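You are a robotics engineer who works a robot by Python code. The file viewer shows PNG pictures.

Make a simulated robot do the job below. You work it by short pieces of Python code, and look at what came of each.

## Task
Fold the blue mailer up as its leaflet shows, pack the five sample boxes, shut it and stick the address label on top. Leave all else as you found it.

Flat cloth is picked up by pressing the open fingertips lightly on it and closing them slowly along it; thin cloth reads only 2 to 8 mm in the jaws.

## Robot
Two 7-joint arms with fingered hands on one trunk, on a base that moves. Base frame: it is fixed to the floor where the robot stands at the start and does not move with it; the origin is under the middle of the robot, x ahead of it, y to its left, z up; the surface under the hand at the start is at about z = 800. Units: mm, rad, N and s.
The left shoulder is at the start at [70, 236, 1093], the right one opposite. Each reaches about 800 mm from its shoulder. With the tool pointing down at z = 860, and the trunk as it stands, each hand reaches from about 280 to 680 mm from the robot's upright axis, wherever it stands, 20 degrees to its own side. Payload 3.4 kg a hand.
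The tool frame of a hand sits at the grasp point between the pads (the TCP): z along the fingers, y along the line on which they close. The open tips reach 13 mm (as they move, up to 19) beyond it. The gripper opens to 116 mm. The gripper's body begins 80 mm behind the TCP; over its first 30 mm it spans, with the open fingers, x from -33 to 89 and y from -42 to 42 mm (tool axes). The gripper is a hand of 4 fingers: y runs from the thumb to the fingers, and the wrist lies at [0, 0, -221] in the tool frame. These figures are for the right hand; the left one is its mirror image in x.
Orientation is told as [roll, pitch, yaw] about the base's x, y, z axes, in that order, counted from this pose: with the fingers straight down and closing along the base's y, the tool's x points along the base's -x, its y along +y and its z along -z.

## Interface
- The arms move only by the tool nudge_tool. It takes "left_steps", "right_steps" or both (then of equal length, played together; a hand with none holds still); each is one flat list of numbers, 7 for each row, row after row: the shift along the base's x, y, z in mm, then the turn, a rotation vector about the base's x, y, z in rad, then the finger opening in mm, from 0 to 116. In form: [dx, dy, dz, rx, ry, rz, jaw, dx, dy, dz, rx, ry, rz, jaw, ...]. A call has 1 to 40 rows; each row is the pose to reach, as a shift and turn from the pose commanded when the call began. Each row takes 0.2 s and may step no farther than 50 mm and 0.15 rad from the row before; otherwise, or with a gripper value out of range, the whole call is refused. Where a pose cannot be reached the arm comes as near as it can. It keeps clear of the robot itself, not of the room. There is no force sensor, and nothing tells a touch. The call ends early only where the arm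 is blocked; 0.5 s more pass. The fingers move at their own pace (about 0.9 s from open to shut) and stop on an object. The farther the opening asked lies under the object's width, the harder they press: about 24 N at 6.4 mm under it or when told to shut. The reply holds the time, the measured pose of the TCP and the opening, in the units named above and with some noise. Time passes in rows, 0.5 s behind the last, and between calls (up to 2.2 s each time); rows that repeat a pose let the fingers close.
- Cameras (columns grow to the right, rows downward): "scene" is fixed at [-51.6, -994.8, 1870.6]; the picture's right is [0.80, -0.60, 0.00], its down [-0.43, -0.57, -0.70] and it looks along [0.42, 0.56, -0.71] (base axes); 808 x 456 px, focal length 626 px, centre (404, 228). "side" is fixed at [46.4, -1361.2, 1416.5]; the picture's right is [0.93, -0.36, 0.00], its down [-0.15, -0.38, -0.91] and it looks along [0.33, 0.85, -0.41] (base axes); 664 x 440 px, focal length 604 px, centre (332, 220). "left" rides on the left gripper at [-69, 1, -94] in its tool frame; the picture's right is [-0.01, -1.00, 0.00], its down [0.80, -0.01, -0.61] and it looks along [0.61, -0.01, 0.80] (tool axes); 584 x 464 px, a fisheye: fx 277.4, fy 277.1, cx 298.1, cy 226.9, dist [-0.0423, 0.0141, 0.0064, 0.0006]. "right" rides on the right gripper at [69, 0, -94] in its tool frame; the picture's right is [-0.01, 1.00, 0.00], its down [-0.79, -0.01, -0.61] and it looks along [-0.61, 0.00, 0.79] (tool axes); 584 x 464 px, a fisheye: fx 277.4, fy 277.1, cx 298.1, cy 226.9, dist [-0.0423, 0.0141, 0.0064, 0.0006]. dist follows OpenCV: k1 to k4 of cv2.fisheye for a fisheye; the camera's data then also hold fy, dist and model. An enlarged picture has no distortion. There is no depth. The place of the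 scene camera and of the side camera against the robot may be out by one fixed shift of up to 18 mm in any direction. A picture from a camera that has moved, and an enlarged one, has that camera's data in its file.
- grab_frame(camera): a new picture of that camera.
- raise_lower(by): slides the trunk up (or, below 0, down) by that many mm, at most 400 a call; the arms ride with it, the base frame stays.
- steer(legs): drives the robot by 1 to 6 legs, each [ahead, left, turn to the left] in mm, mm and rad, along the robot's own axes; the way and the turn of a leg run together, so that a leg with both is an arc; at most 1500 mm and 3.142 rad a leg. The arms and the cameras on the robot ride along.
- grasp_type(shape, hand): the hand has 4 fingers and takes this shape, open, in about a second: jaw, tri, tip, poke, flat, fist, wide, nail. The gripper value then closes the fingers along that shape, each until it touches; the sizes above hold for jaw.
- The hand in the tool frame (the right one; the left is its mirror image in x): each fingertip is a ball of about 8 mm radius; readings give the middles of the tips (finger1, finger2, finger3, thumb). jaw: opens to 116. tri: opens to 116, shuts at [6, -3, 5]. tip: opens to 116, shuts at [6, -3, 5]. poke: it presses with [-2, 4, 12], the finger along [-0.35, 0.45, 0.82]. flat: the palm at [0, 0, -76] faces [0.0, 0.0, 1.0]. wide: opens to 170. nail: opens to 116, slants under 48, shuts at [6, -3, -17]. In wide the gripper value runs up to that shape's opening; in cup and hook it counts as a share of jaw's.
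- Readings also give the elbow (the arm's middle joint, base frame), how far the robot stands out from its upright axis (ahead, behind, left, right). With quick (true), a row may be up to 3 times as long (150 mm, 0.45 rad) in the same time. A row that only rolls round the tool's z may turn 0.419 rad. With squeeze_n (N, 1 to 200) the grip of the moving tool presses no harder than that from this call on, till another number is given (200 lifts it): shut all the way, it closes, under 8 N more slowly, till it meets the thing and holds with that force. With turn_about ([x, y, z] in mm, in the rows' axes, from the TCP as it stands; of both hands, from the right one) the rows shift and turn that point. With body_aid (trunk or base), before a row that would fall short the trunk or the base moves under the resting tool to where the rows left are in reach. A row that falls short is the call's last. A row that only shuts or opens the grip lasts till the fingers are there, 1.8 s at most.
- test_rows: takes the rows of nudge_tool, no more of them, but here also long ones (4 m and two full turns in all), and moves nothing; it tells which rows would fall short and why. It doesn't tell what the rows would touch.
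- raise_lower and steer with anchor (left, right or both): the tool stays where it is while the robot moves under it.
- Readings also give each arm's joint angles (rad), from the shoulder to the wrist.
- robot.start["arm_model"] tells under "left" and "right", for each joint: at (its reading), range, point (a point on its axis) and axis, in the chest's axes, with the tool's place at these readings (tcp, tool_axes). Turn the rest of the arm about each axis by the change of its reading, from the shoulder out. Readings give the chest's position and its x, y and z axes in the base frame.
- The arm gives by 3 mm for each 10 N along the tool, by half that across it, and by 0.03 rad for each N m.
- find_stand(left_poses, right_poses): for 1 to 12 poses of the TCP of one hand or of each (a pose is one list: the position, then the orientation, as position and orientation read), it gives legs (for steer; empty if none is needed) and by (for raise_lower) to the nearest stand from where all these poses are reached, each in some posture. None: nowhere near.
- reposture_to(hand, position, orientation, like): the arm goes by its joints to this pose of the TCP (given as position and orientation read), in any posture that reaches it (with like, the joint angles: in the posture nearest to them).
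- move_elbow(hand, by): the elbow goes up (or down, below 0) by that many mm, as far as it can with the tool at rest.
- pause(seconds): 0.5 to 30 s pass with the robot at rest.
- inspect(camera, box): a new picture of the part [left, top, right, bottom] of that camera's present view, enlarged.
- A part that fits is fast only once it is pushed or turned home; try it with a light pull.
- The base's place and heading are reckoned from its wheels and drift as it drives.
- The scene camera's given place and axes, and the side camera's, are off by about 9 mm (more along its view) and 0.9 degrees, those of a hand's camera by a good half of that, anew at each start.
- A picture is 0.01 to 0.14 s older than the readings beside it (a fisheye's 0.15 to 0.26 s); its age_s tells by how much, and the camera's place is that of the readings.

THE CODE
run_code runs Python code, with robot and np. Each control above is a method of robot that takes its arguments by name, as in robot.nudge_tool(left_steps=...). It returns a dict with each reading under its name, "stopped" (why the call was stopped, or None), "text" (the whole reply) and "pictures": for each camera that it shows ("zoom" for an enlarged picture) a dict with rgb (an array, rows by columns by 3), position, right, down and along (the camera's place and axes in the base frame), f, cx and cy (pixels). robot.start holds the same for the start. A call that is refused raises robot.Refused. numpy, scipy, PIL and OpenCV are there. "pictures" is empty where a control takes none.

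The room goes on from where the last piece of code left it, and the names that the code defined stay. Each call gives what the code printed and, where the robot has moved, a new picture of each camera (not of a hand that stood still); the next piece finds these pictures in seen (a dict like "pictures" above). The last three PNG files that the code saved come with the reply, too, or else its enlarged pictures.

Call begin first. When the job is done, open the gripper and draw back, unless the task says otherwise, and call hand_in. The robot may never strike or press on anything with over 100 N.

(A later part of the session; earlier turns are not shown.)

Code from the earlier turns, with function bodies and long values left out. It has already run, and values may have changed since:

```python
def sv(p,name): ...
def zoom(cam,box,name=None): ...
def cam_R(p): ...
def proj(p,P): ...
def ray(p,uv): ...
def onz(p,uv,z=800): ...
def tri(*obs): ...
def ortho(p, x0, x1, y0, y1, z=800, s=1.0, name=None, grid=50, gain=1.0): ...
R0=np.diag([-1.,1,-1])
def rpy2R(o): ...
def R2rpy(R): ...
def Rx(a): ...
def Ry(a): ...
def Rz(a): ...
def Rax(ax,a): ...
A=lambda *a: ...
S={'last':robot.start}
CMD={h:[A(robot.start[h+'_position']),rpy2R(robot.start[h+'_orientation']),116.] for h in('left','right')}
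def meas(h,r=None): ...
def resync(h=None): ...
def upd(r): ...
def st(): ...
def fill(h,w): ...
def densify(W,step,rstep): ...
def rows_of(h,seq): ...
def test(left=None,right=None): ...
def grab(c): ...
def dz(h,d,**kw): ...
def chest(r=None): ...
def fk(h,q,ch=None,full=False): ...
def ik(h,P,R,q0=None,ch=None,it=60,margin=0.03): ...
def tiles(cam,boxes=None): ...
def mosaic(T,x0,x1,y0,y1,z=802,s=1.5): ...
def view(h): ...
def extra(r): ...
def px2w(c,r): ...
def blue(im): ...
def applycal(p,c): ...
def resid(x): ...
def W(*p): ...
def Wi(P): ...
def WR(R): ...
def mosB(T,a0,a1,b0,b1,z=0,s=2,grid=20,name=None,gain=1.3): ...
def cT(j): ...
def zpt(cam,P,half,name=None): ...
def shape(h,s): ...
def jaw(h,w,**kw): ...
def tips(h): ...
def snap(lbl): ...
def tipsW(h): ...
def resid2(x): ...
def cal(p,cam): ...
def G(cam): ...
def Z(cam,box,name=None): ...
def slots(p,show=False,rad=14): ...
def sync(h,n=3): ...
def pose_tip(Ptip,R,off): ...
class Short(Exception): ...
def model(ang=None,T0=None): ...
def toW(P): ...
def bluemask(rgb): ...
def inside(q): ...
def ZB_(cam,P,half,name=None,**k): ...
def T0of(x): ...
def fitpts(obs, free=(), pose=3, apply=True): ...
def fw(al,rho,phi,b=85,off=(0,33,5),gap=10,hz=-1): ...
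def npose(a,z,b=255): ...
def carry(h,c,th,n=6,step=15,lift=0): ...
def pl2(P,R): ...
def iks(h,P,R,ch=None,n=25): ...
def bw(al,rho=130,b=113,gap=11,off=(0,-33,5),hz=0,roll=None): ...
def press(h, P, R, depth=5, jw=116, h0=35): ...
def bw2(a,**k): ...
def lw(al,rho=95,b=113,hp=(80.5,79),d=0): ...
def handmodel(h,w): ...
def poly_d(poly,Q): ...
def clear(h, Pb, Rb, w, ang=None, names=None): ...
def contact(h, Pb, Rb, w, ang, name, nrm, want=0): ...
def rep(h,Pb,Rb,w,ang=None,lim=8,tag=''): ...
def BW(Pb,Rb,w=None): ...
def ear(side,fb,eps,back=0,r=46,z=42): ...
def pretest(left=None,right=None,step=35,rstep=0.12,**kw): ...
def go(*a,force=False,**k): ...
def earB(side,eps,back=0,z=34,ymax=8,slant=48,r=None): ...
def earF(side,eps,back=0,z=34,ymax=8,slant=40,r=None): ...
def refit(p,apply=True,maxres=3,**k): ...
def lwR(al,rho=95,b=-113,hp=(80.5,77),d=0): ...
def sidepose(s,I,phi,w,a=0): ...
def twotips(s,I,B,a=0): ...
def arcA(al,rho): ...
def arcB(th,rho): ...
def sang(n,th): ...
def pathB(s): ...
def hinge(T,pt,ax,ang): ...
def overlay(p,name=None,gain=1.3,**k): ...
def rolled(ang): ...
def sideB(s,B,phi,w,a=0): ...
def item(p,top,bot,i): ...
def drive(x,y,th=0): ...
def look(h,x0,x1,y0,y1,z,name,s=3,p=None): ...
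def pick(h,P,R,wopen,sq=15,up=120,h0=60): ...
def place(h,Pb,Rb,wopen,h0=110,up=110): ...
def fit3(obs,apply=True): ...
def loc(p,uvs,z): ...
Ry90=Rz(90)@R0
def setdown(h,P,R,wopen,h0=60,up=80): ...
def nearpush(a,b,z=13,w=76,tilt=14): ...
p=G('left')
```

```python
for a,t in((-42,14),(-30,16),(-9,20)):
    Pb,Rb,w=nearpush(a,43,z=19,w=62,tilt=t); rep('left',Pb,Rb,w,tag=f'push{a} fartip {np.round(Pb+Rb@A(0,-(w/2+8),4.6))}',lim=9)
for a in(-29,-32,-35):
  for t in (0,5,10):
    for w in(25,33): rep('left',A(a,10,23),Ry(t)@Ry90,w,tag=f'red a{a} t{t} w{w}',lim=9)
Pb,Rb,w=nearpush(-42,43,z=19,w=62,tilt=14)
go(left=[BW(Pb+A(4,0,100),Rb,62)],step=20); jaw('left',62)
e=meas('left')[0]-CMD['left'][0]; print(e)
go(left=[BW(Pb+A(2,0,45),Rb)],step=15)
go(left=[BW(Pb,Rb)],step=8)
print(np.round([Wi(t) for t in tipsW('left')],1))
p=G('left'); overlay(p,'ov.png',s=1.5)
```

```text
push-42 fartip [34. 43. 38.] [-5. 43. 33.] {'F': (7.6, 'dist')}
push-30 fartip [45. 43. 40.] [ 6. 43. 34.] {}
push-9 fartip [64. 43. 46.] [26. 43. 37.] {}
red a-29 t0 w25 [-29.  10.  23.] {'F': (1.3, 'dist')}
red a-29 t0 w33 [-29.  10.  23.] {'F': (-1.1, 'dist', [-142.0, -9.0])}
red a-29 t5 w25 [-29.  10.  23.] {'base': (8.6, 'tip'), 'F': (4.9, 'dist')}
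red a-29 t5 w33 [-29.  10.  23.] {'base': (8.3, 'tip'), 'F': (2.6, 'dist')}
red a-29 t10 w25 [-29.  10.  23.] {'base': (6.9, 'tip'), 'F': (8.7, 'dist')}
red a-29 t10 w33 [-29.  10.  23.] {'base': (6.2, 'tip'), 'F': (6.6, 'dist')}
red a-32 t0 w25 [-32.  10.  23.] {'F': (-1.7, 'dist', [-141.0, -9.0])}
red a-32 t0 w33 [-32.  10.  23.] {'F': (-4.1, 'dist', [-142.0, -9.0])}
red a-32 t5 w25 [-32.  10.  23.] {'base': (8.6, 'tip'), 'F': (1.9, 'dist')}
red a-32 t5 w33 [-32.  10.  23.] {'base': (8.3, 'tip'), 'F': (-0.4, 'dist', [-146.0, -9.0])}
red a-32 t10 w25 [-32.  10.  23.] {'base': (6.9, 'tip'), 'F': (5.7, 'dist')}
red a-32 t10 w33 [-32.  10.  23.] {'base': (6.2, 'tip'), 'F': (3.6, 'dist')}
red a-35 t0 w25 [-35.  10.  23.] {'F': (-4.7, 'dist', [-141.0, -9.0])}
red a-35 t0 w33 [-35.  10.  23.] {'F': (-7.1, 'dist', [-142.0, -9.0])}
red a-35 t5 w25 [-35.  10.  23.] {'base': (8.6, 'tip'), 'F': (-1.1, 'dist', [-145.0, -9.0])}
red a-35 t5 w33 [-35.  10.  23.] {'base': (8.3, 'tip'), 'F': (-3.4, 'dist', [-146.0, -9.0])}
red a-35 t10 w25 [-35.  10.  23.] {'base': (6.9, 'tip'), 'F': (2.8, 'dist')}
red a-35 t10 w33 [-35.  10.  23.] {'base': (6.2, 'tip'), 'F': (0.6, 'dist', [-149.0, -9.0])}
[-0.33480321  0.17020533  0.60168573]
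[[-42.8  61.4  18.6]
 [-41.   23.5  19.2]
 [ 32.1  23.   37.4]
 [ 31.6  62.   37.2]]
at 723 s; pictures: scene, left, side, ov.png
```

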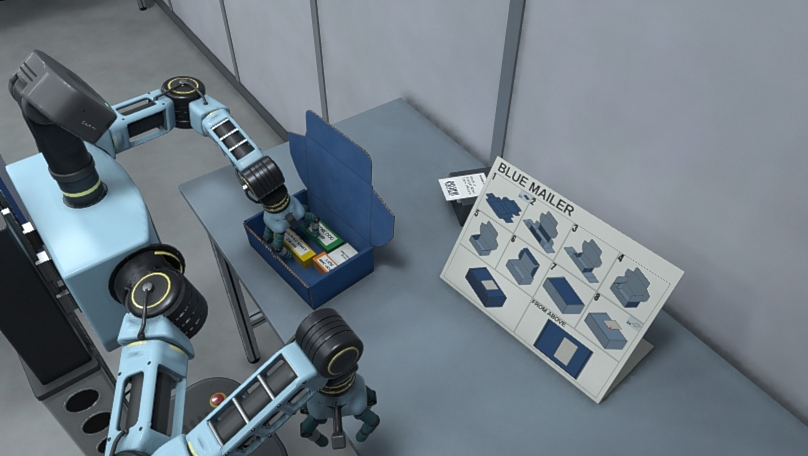

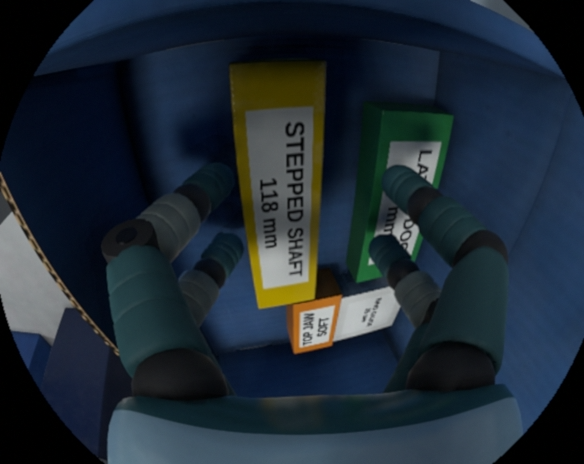

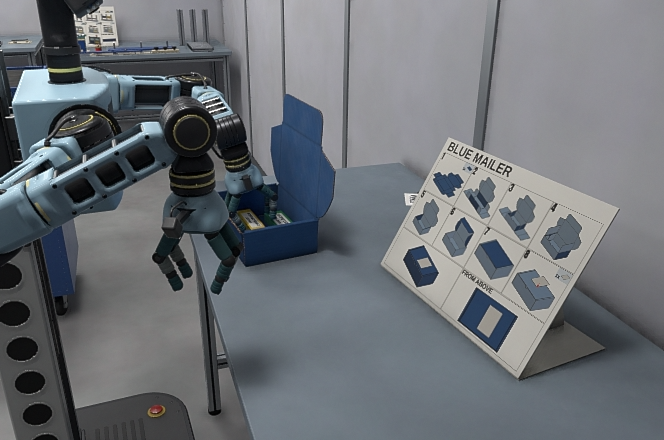

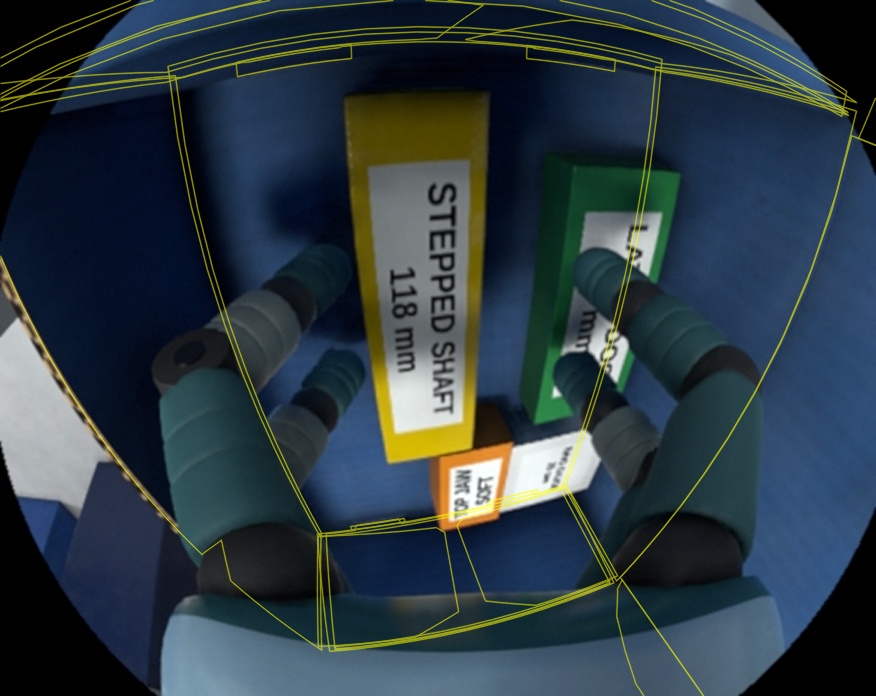

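```python
go(left=[BW(*nearpush(a,43,z=z,w=62,tilt=t)) for a,t,z in((-36,15,18),(-28,17,16),(-9,20,15))],step=4)
print(np.round([Wi(t) for t in tipsW('left')],1)); st()
p=G('left'); overlay(p,'ov.png',s=1.5)
```

```text
[[-9.9 60.5 15.8]
 [-9.2 23.4 15.9]
 [62.5 22.1 42.5]
 [62.  61.1 42.3]]
left [376.3 -92.7 835.8] rpy [-19.8  -0.1  92.1] w 61.3 err [-1.1 -1.3  1.1] [ 0.1  0.2 -0.1] q [ 1.47  0.36 -1.67  1.91 -2.05  1.5   1.64] elb [ 271.  209. 1076.]
right [ 130.7 -600.   981.4] rpy [ 0.1  0.1 59.7] w 39.4 err [-0.7 -0.5  0.6] [ 0.1 -0.1 -0. ] q [ 1.82  2.25 -1.36  2.22 -1.45  2.    0.5 ] elb [-145. -562. 1074.]
t 725.5 base [-65.2, -93.5, -0.001] chest z 1106.2 stopped None
at 726 s; pictures: scene, left, side, ov.png
```

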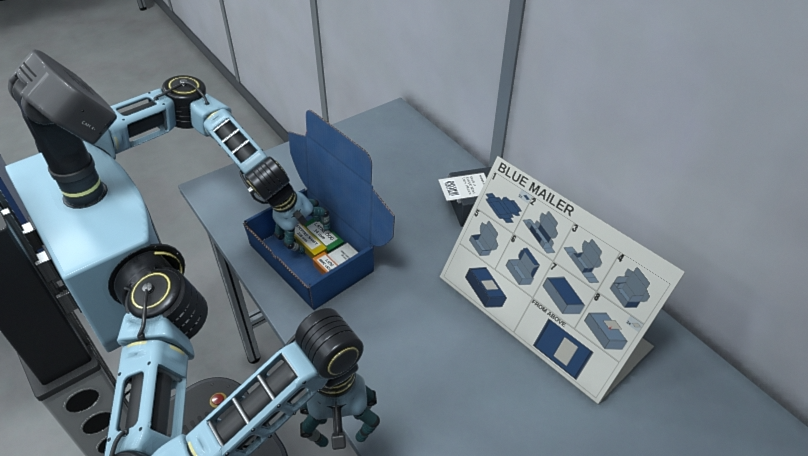

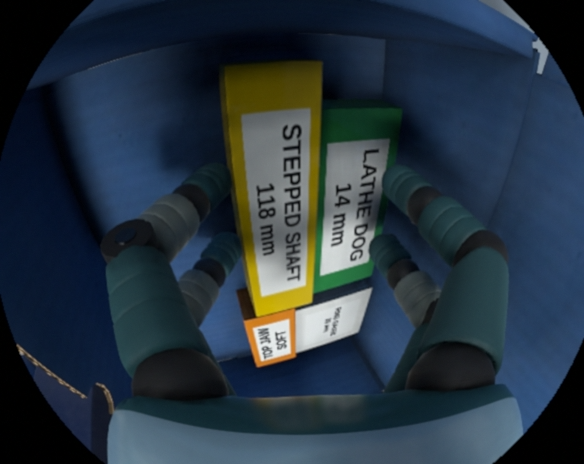

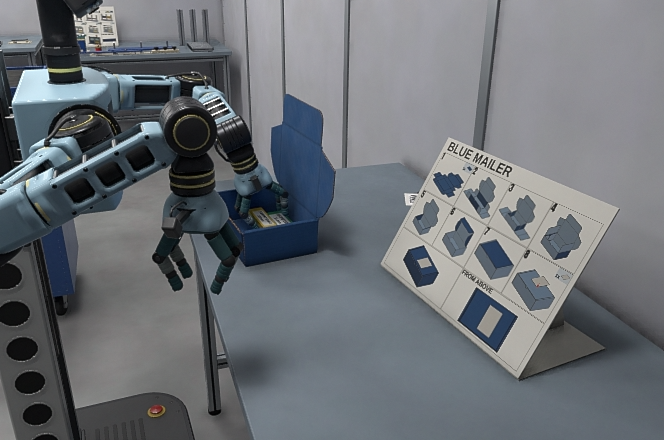

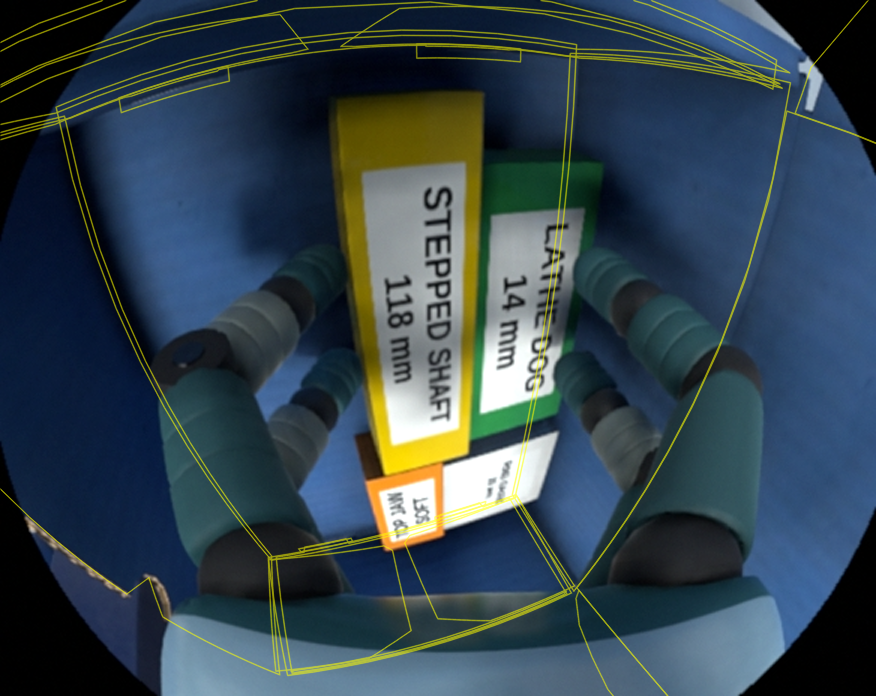

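```python
go(left=[BW(*nearpush(-5.5,43,z=15,w=62,tilt=20))],step=3)
Pb,Rb,w=nearpush(-14,43,z=17,w=62,tilt=20)
go(left=[BW(Pb,Rb)],step=5)
go(left=[BW(Pb+A(-10,0,50),Ry(-12)@Ry90),BW(A(-20,20,150),Ry90,70)],step=15)
p=G('left'); overlay(p,'ov.png',s=2); st()
```

```text
left [ 332.5 -115.2  952.4] rpy [ 0.1  0.1 92.3] w 69.2 err [0.3 1.  0.4] [-0.1  0.1  0. ] q [ 1.6   0.26 -1.4   1.74 -1.51  1.74  1.53] elb [ 280.  180. 1121.]
right [ 130.9 -599.7  981.5] rpy [ 0.1  0.1 59.7] w 39.4 err [-0.5 -0.2  0.7] [ 0.1 -0.1 -0. ] q [ 1.82  2.25 -1.36  2.22 -1.45  1.99  0.5 ] elb [-144. -561. 1077.]
t 730.4 base [-65.2, -93.5, -0.001] chest z 1108.0 stopped None
at 730 s; pictures: scene, left, side, ov.png
```

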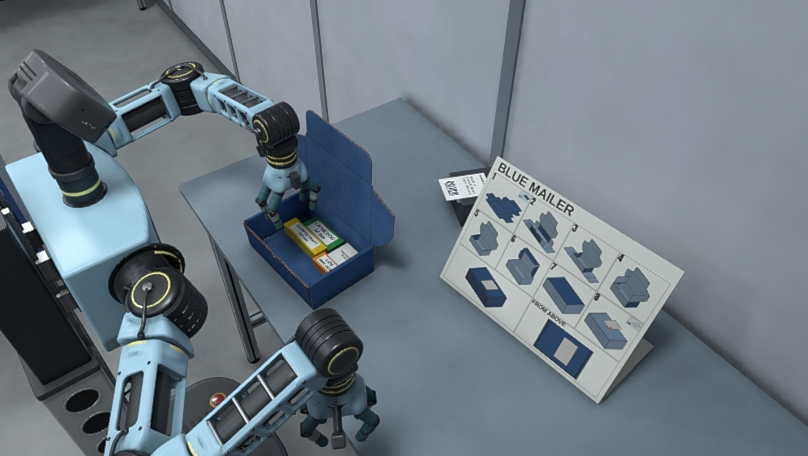

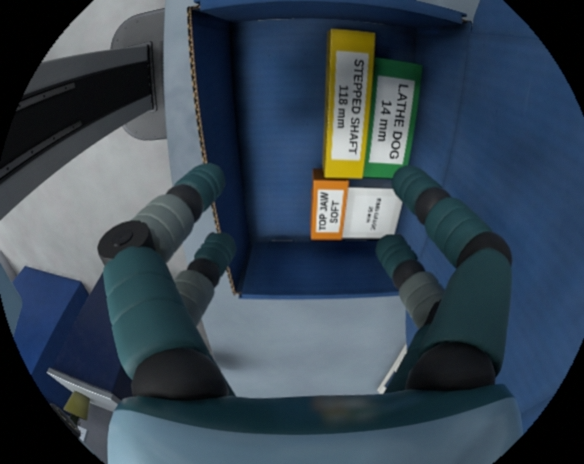

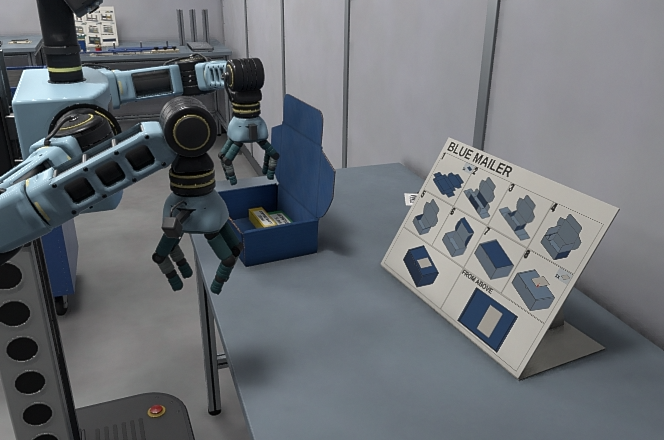

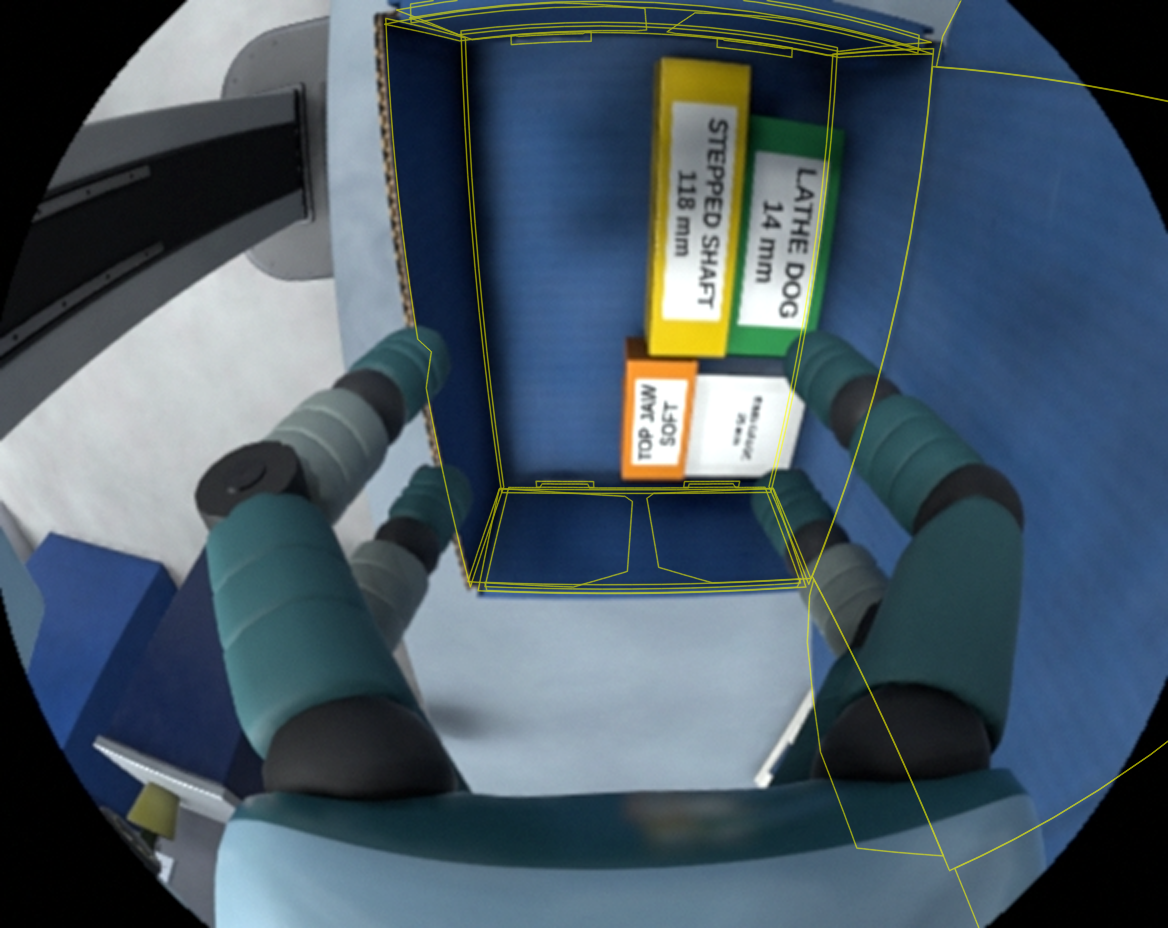

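```python
print('yellow',loc(p,[(662/2,58/2),(750/2,65/2),(724/2,355/2),(648/2,354/2)],30))
go(left=[(A(330,-60,975),Ry90,50),(A(330,200,960),Ry90),(A(400,240,945),Ry90)],step=35)
print(robot.find_stand(left_poses=[[600,171,821,0,0,1.571],[600,171,900,0,0,1.571]])['text'][:600])
```

```text
yellow [[  0.3 106.8]
 [ 33.8 107.2]
 [ 32.7 -20.2]
 [ -1.4 -20.6]]
legs: [[150.0, 0.0, 0.0]]
by: 0.0
at 734 s; pictures: scene, left, side
```

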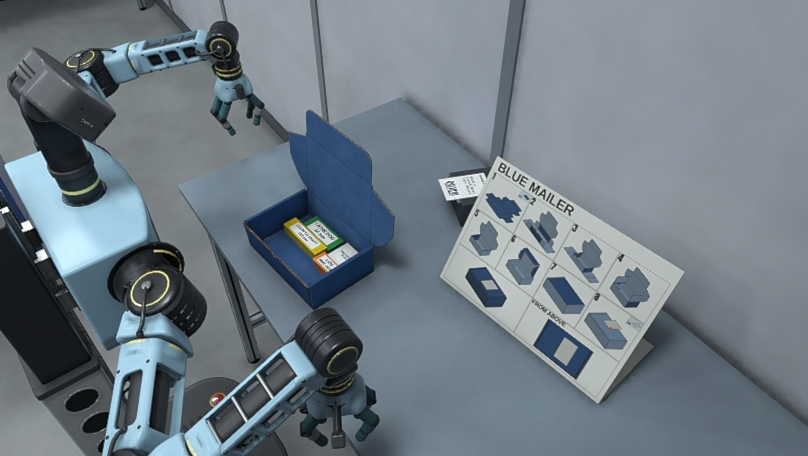

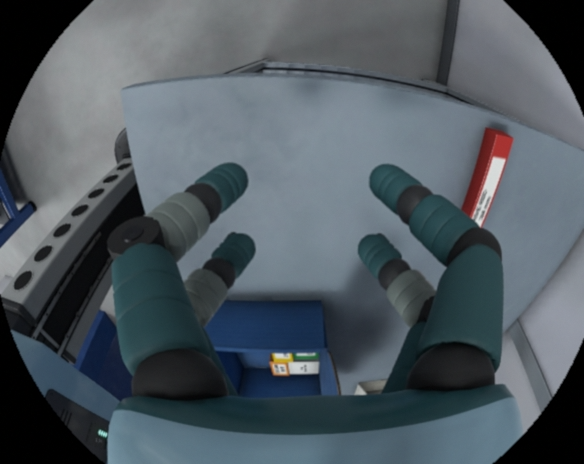

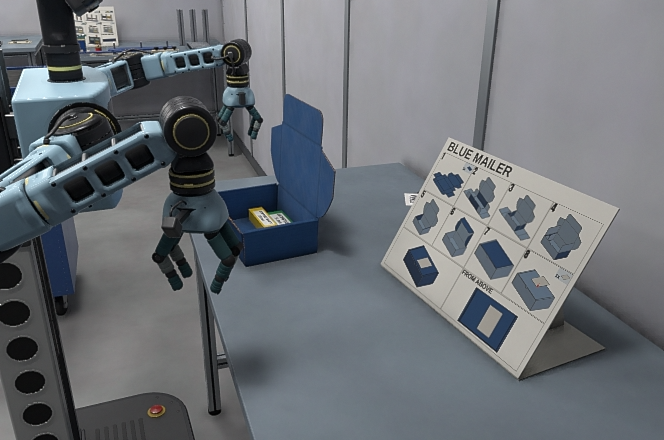

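```python
drive(70,-70)
go(left=[(A(600,190,930),Ry90,50),(A(600,171,900),Ry90)],step=25); st()
p=G('left')
look('left',520,680,50,290,823,'red.png',s=4,p=p)
```

```text
drive [72.6, -68.5, -0.005] None []
left [599.9 169.9 899.8] rpy [ 0.4 -0.1 90.2] w 49.4 err [-0.1 -1.1 -0.2] [0.1 0.4 0.2] q [ 1.46  0.82 -1.38  1.52 -1.65  1.68  0.7 ] elb [ 354.  344. 1092.]
right [ 268.  -575.7  981.4] rpy [ 0.1  0.1 59.6] w 39.4 err [0.4 0.4 0.6] [ 0.1 -0.1  0. ] q [ 1.82  2.25 -1.36  2.22 -1.45  1.99  0.49] elb [ -10. -537. 1077.]
t 739.1 base [72.7, -68.5, -0.005] chest z 1109.3 stopped None
at 739 s; pictures: scene, right, left, side, red.png
```

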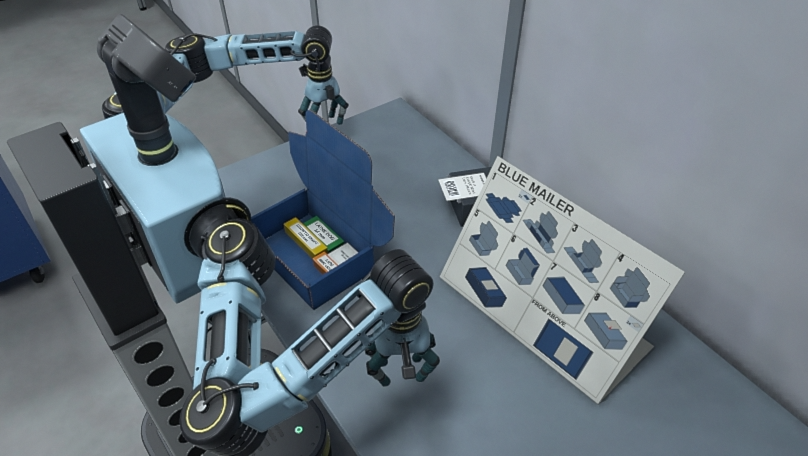

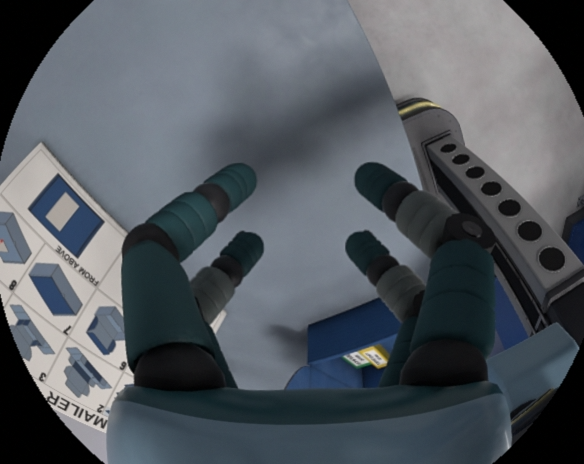

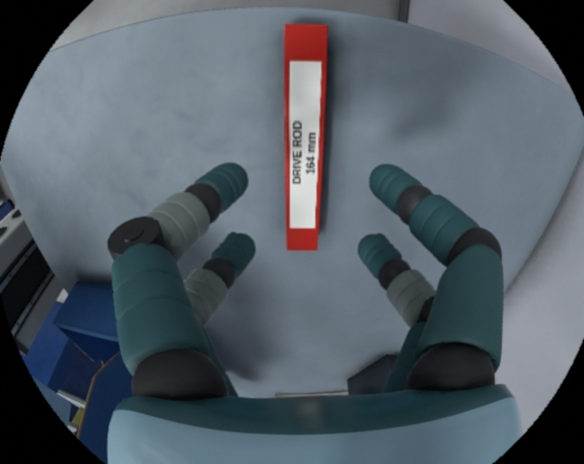

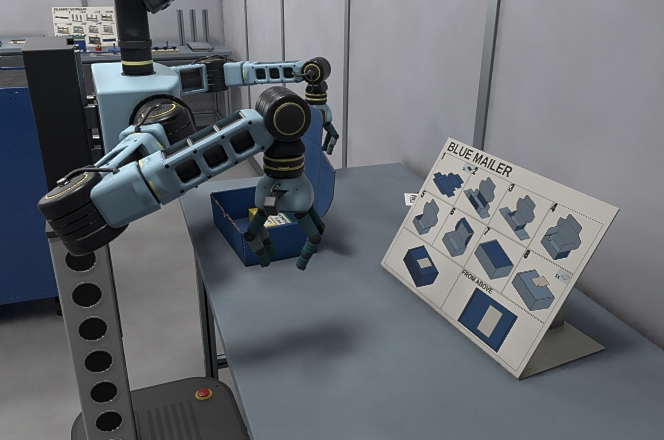

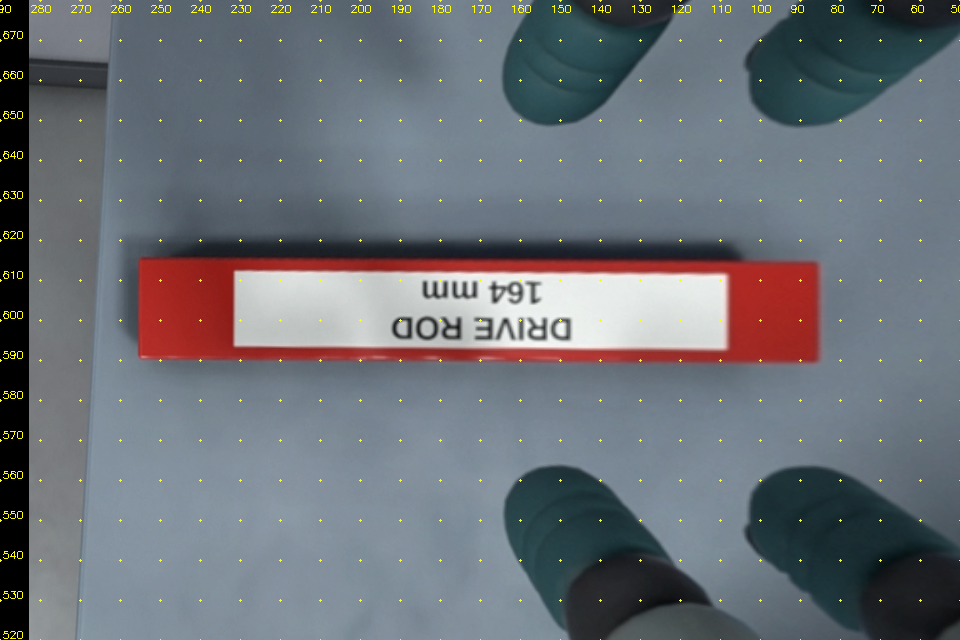

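```python
pick('left',A(602.7,170.4,818.5),Rz(89.7)@R0,46,sq=15,up=110)
go(left=[(A(520,240,950),Ry90)],step=25)
drive(-60,-100)
st()
go(left=[(A(330,180,975),Ry90),BW(A(-15,30,175),Ry90)],step=30)
p=G('left'); overlay(p,'ov.png',s=2)
```

```text
err [ 1.3  1.  -0.5] tips [[-18.5, 23.1, 4.4], [19.6, 23.6, 4.1], [18.0, -12.9, 4.6], [-19.0, -13.9, 3.5]]
tips [[-18.5, 23.1, 4.4], [19.6, 23.6, 4.1], [18.0, -12.9, 4.6], [-19.0, -13.9, 3.5]]
drive [-59.4, -104.4, -0.014] None []
left [385.5 210.7 949.6] rpy [ 0.1  0.2 89.6] w 18.6 err [-0.3  0.9 -0.1] [-0. -0. -0.] q [ 1.48  1.2  -1.27  1.87 -1.54  1.78  0.68] elb [ 140.  377. 1104.]
right [ 133.  -606.9  980.7] rpy [ 0.1  0.1 59.5] w 39.4 err [0. 0. 0.] [0. 0. 0.] q [ 1.82  2.25 -1.37  2.22 -1.45  1.99  0.49] elb [-145. -569. 1079.]
t 753.7 base [-59.5, -104.4, -0.014] chest z 1109.1 stopped None
at 757 s; pictures: scene, right, left, side, ov.png
```

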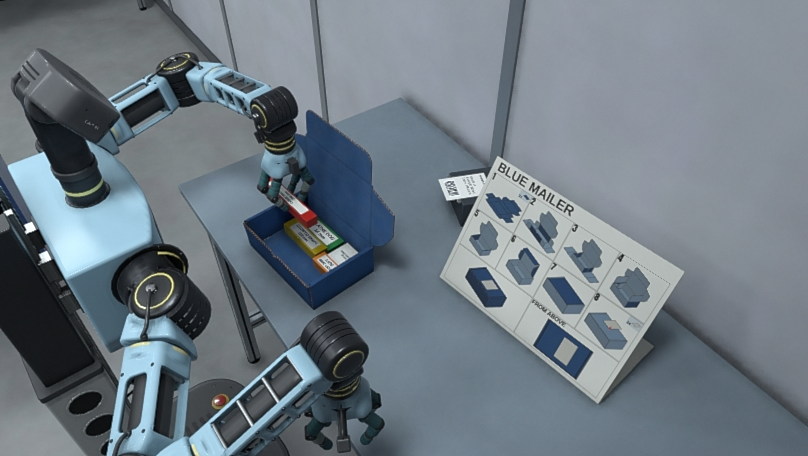

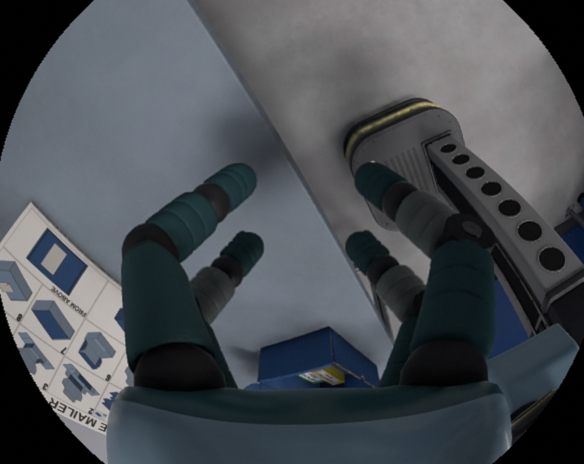

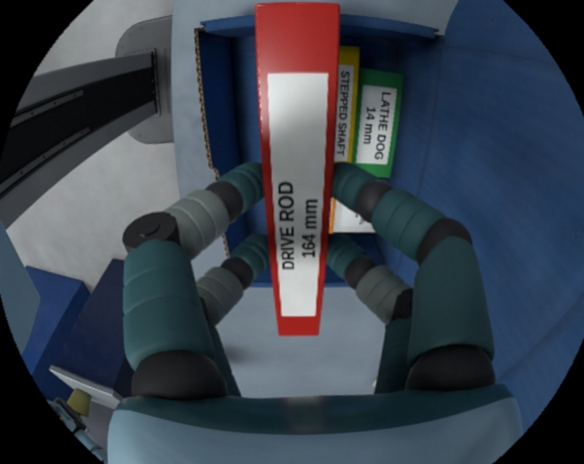

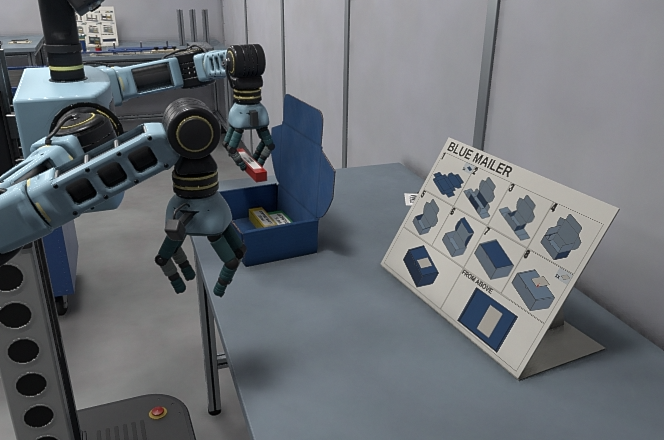

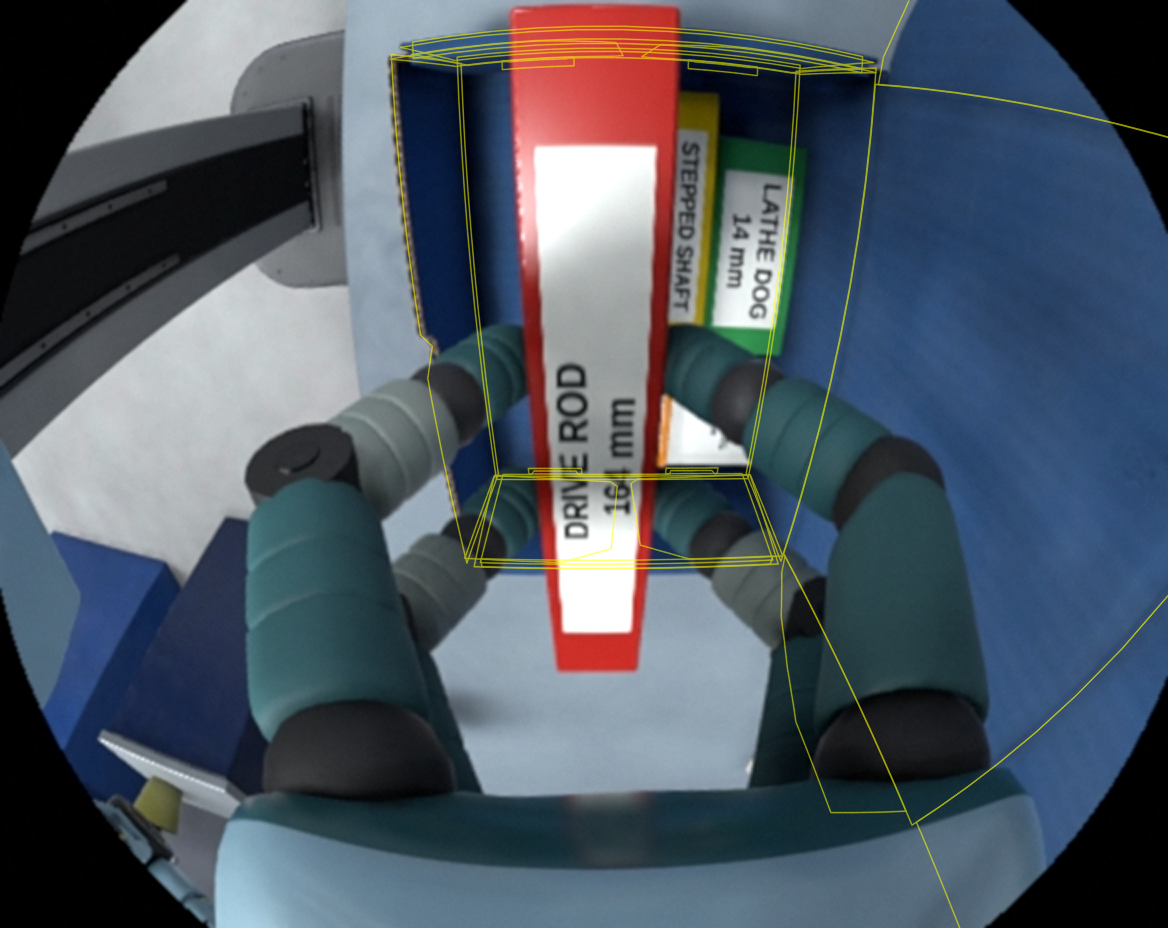

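```python
rep('left',A(17,6,49.5),Ry90,42,lim=25)
place('left',A(17,6,49.3),Ry90,42,h0=90,up=100)
p=G('left'); overlay(p,'ov.png',s=2)
```

```text
[17.  6. 50.] {'Bk': (10.0, 'dist'), 'lid': (8.6, 'dist')}
err [-1.4 -1.8 -1.7]
[[-19.2, 30.2, 4.8], [19.4, 29.4, 5.0], [19.3, -28.7, 4.7], [-19.3, -29.4, 5.0]]
at 765 s; pictures: scene, left, side, ov.png
```

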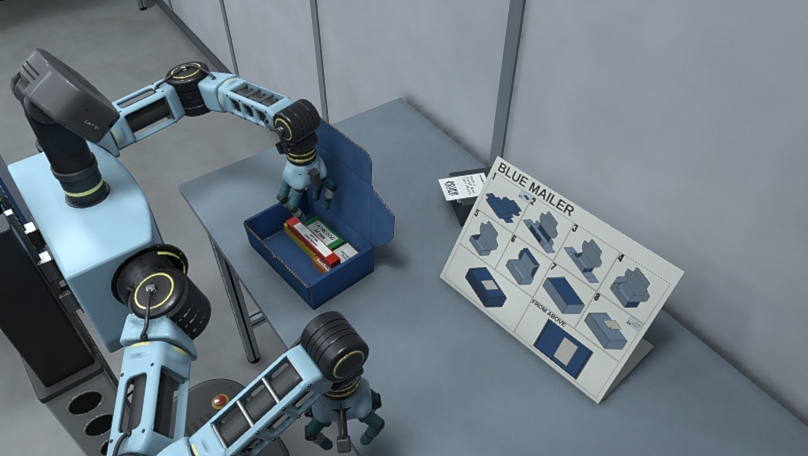

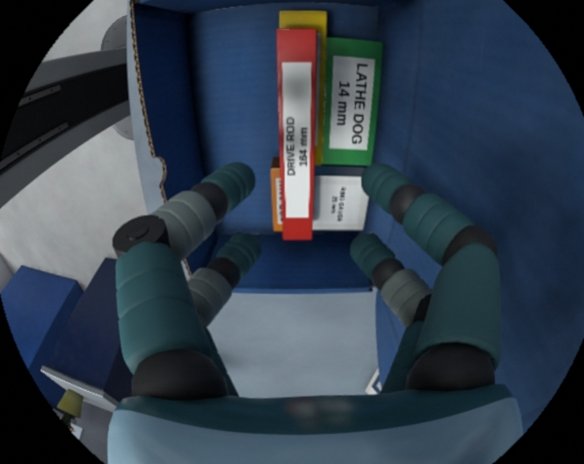

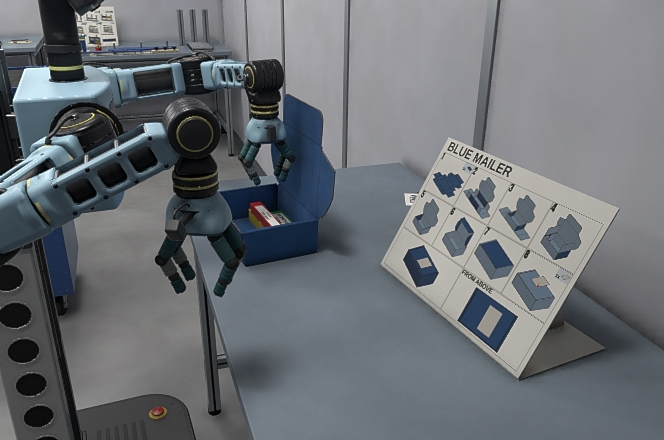

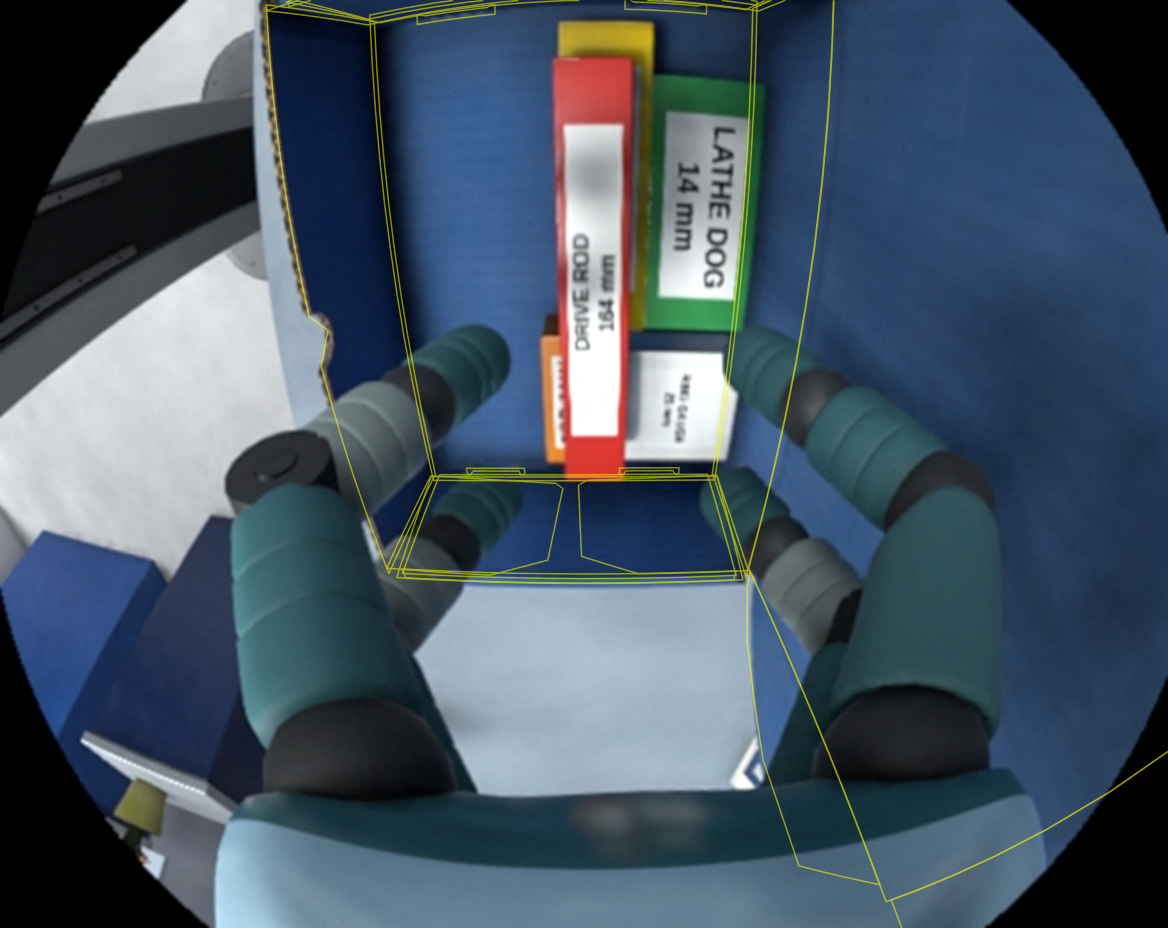

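```python
go(left=[BW(A(-40,60,190),Ry90,60)],step=25)
c=W(-440,0,0); print(c); drive(c[0],c[1],2.26); st()
def fork(name,th,psi,ac,bc,lam,flip,ang=None,back=0):
    # name wL/wR: hand lies in the wing's plane, leaning lam from the hinge axis; returns box-frame TCP pose
    s=1 if name=='wL' else -1
    g=dict(ang or {}); g[name]=th; model(g); T=model.Ts[name]
    z=A(-np.cos(np.radians(lam)),-s*np.sin(np.radians(lam)),0); y=A(0,0,1.)*flip; x=np.cross(y,z)
    Rf=np.c_[x,y,z]; Rf=Rx(s*psi)@Rf
    P=T[:3,:3]@(A(ac,s*bc,-1.5)-Rf[:,2]*(4.6+back))+T[:3,3]
    return P,T[:3,:3]@Rf
for flip in(1,-1):
  for lam in (35,45):
    print('flip',flip,'lam',lam)
    for th,psi in((0,0),(50,15),(100,17)):
        P,R=fork('wL',th,psi,277,157,lam,flip); rep('left',P,R,10,{'wL':th},lim=15,tag=f'th{th} cam {np.round(P+R@A(-69,0,-94))} wrist {np.round(P+R@A(0,0,-221))}')
print([ (j['range']) for j in robot.start['arm_model']['left']['joints']] if 'joints' in robot.start['arm_model']['left'] else robot.start['arm_model']['left'])
```

```text
[ -86.65302638 -152.7661853   802.        ]
drive [-86.9, -152.6, 0.044] None []
left [ 279.3 -106.7  990.7] rpy [-0.3 -0.2 94.9] w 60.0 err [-0.4 -0.5 -0.3] [-0.  0.  0.] q [ 1.74  0.44 -1.4   1.92 -1.35  1.74  1.56] elb [ 221.  188. 1157.]
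right [ 132.1 -646.   979.9] rpy [ 0.1  0.  62.6] w 39.4 err [0. 0. 0.] [0. 0. 0.] q [ 1.82  2.25 -1.36  2.22 -1.45  1.99  0.5 ] elb [-146. -618. 1075.]
t 770.7 base [-86.9, -152.6, 0.044] chest z 1108.4 stopped None
flip 1 lam 35
th0 cam [110. 270. 233.] wrist [133. 286. 375.] [105. 160. 196.] {'wL': (3.5, 'tip')}
th50 cam [-22. 190. 254.] wrist [-14. 197. 398.] [ 71. 143. 201.] {'lid': (14.7, 'tip'), 'wL': (-1.0, 'tip', [266.0, 175.0])}
th100 cam [-29.  58. 255.] wrist [-21.  50. 399.] [ 62. 108. 203.] {'lid': (11.1, 'tip'), 'wL': (-1.6, 'tip', [288.0, 138.0])}
flip 1 lam 45
th0 cam [107. 276. 213.] wrist [129. 317. 350.] [104. 160. 196.] {'wL': (3.5, 'tip')}
th50 cam [-30. 192. 235.] wrist [-45. 210. 378.] [ 70. 144. 201.] {'wL': (-0.4, 'tip', [264.0, 173.0])}
th100 cam [-37.  55. 236.] wrist [-51.  36. 379.] [ 62. 107. 202.] {'lid': (13.0, 'tip'), 'wL': (-1.0, 'tip', [264.0, 174.0])}
flip -1 lam 35
th0 cam [123. 157. 311.] wrist [133. 286. 375.] [105. 160. 196.] {'wL': (3.5, 'tip')}
th50 cam [ 92. 142. 316.] wrist [-14. 197. 398.] [ 71. 143. 201.] {'lid': (14.7, 'tip'), 'wL': (-1.0, 'tip', [266.0, 175.0])}
th100 cam [ 83. 109. 318.] wrist [-21.  50. 399.] [ 62. 108. 203.] {'lid': (11.1, 'tip'), 'wL': (-1.6, 'tip', [288.0, 138.0])}
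flip -1 lam 45
th0 cam [122. 178. 310.] wrist [129. 317. 350.] [104. 160. 196.] {'wL': (3.5, 'tip')}
th50 cam [ 73. 151. 317.] wrist [-45. 210. 378.] [ 70. 144. 201.] {'wL': (-0.4, 'tip', [264.0, 173.0])}
th100 cam [ 64.  99. 319.] wrist [-51.  36. 379.] [ 62. 107. 202.] {'lid': (13.0, 'tip'), 'wL': (-1.0, 'tip', [264.0, 174.0])}
{'at': [1.92719, 0.00297, -1.34565, 0.57962, -1.55526, 1.98828, -0.95033], 'range': [[-1.15192, 2.96706], [-0.40143, 2.56563], [-2.56563, 2.56563], [0.03491, 2.51327], [-2.86234, 2.86234], [-2.00713, 2.00713], [-3.00197, 3.00197]], 'point': [[66.8, 170.5, 0.1], [66.8, 237.4, 0.0], [143.6, 237.7, 28.8], [320.7, 210.4, 102.2], [409.3, 182.2, 142.5], [562.3, 72.7, 227.0], [562.6, 72.6, 172.0]], 'axis': [[0.0, -1.0, 0.0012], [-0.3516, 0.0011, 0.9362], [-0.9362, -0.0033, -0.3516], [0.3433, -0.2243, -0.912], [-0.7417, 0.5309, -0.4098], [0.5814, 0.8136, 0.0017], [-0.0048, 0.0013, 1.0]], 'slides': [False, False, False, False, False, False, False], 'tcp': [563.4, 72.4, 5.6], 'tool_axes': [[-1.0, 0.0, -0.0048], [0.0, 1.0, -0.0013], [0.0048, -0.0013, -1.0]]}
at 771 s; pictures: scene, right, left, side
```

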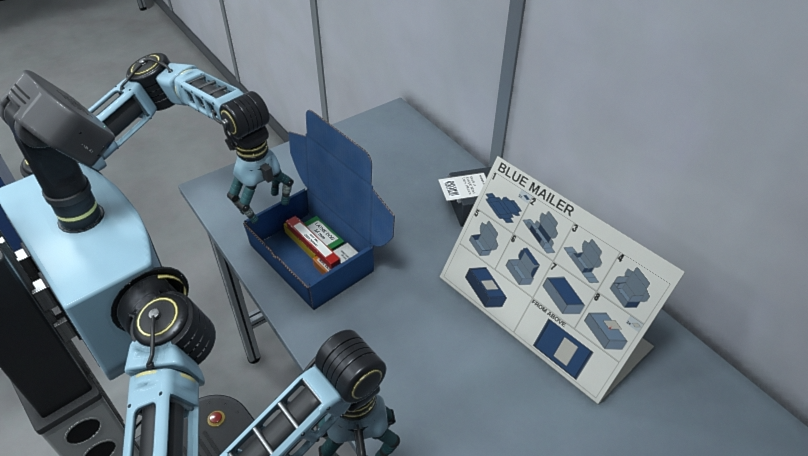

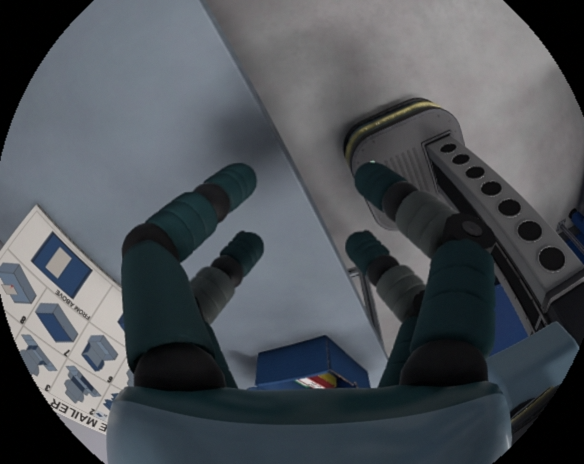

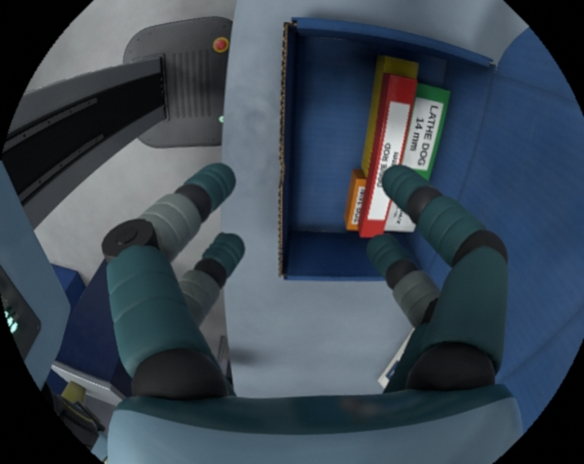

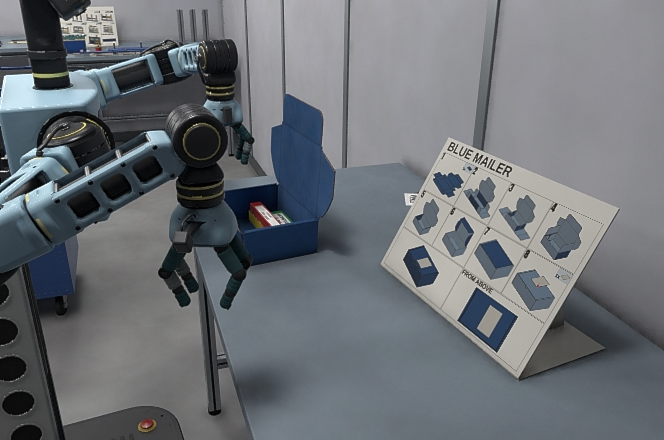

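```python
r=upd(robot.raise_lower(by=120)); sync('left',2); sync('right',2); st()
p=G('left'); overlay(p,'ov.png',s=1.6)
def chain(h,poses,q=None,pr=True):
    out=[]
    for P,R in poses:
        q,e=ik(h,P,R,q); out.append(q)
        if pr: print(np.round(P),np.round(q,2),'e',round(e,3),'elb',np.round(fk(h,q,None,True)[2][3]))
    return q
for flip in(1,-1):
    print(flip)
    ps=[BW(*fork('wL',0,0,277,157,35,flip,back=50))[:2]]+[BW(*fork('wL',th,psi,277,157,35,flip))[:2] for th,psi in((0,0),(25,14),(50,15),(75,16),(100,17))]
    q0=A(S['last']['left_joint angles']); q0[6]=0.7 if flip==1 else -2.3
    chain('left',ps,q0)
```

```text
left [ 280.1 -106.6 1111. ] rpy [-0.3 -0.2 94.9] w 60.0 err [-0.  0.  0.] [-0.  0.  0.] q [ 1.74  0.44 -1.4   1.92 -1.34  1.74  1.57] elb [ 221.  190. 1274.]
right [ 131.4 -645.6 1099.8] rpy [ 0.1  0.  62.6] w 39.4 err [0. 0. 0.] [0. 0. 0.] q [ 1.83  2.25 -1.36  2.21 -1.45  2.    0.5 ] elb [-145. -618. 1196.]
t 774.9 base [-86.9, -152.6, 0.044] chest z 1226.0 stopped None
1
[ 456.   57. 1039.] [ 1.42  0.72 -1.33  1.12 -1.11  1.54  0.44] e 0.0 elb [ 184.  257. 1200.]
[451.  28. 998.] [ 1.35  0.7  -1.36  1.18 -1.14  1.43  0.46] e 0.0 elb [ 185.  252. 1183.]
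[ 433.   23. 1001.] [ 1.41  0.97 -1.47  1.76 -1.49  1.06  1.46] e 0.0 elb [ 136.  305. 1201.]
[ 418.   11. 1003.] [ 1.48  0.95 -1.56  1.99 -1.87  1.13  2.25] e 0.0 elb [ 143.  301. 1211.]
[ 411.   -6. 1005.] [ 1.52  0.75 -1.59  2.01 -2.06  1.42  2.88] e 0.0 elb [ 182.  262. 1215.]
[ 411.  -25. 1005.] [ 0.99  0.38 -1.02  1.83 -2.55  1.98  2.97] e 0.069 elb [ 194.  177. 1095.]
-1
[ 456.   57. 1039.] [ 1.41  0.72 -1.32  1.12 -1.12  1.55 -2.7 ] e 0.0 elb [ 184.  257. 1199.]
[451.  28. 998.] [ 1.34  0.7  -1.35  1.18 -1.14  1.44 -2.68] e 0.0 elb [ 185.  252. 1182.]
[ 433.   23. 1001.] [ 1.4   0.97 -1.46  1.76 -1.49  1.06 -1.68] e 0.0 elb [ 136.  305. 1199.]
[ 418.   11. 1003.] [ 1.47  0.95 -1.54  1.99 -1.87  1.13 -0.89] e 0.0 elb [ 143.  301. 1210.]
[ 411.   -6. 1005.] [ 1.51  0.75 -1.58  2.01 -2.07  1.42 -0.26] e 0.0 elb [ 182.  262. 1213.]
[ 411.  -25. 1005.] [ 1.51  0.48 -1.59  1.81 -2.07  1.71  0.19] e 0.0 elb [ 221.  198. 1212.]
at 775 s; pictures: scene, right, left, side, ov.png
```

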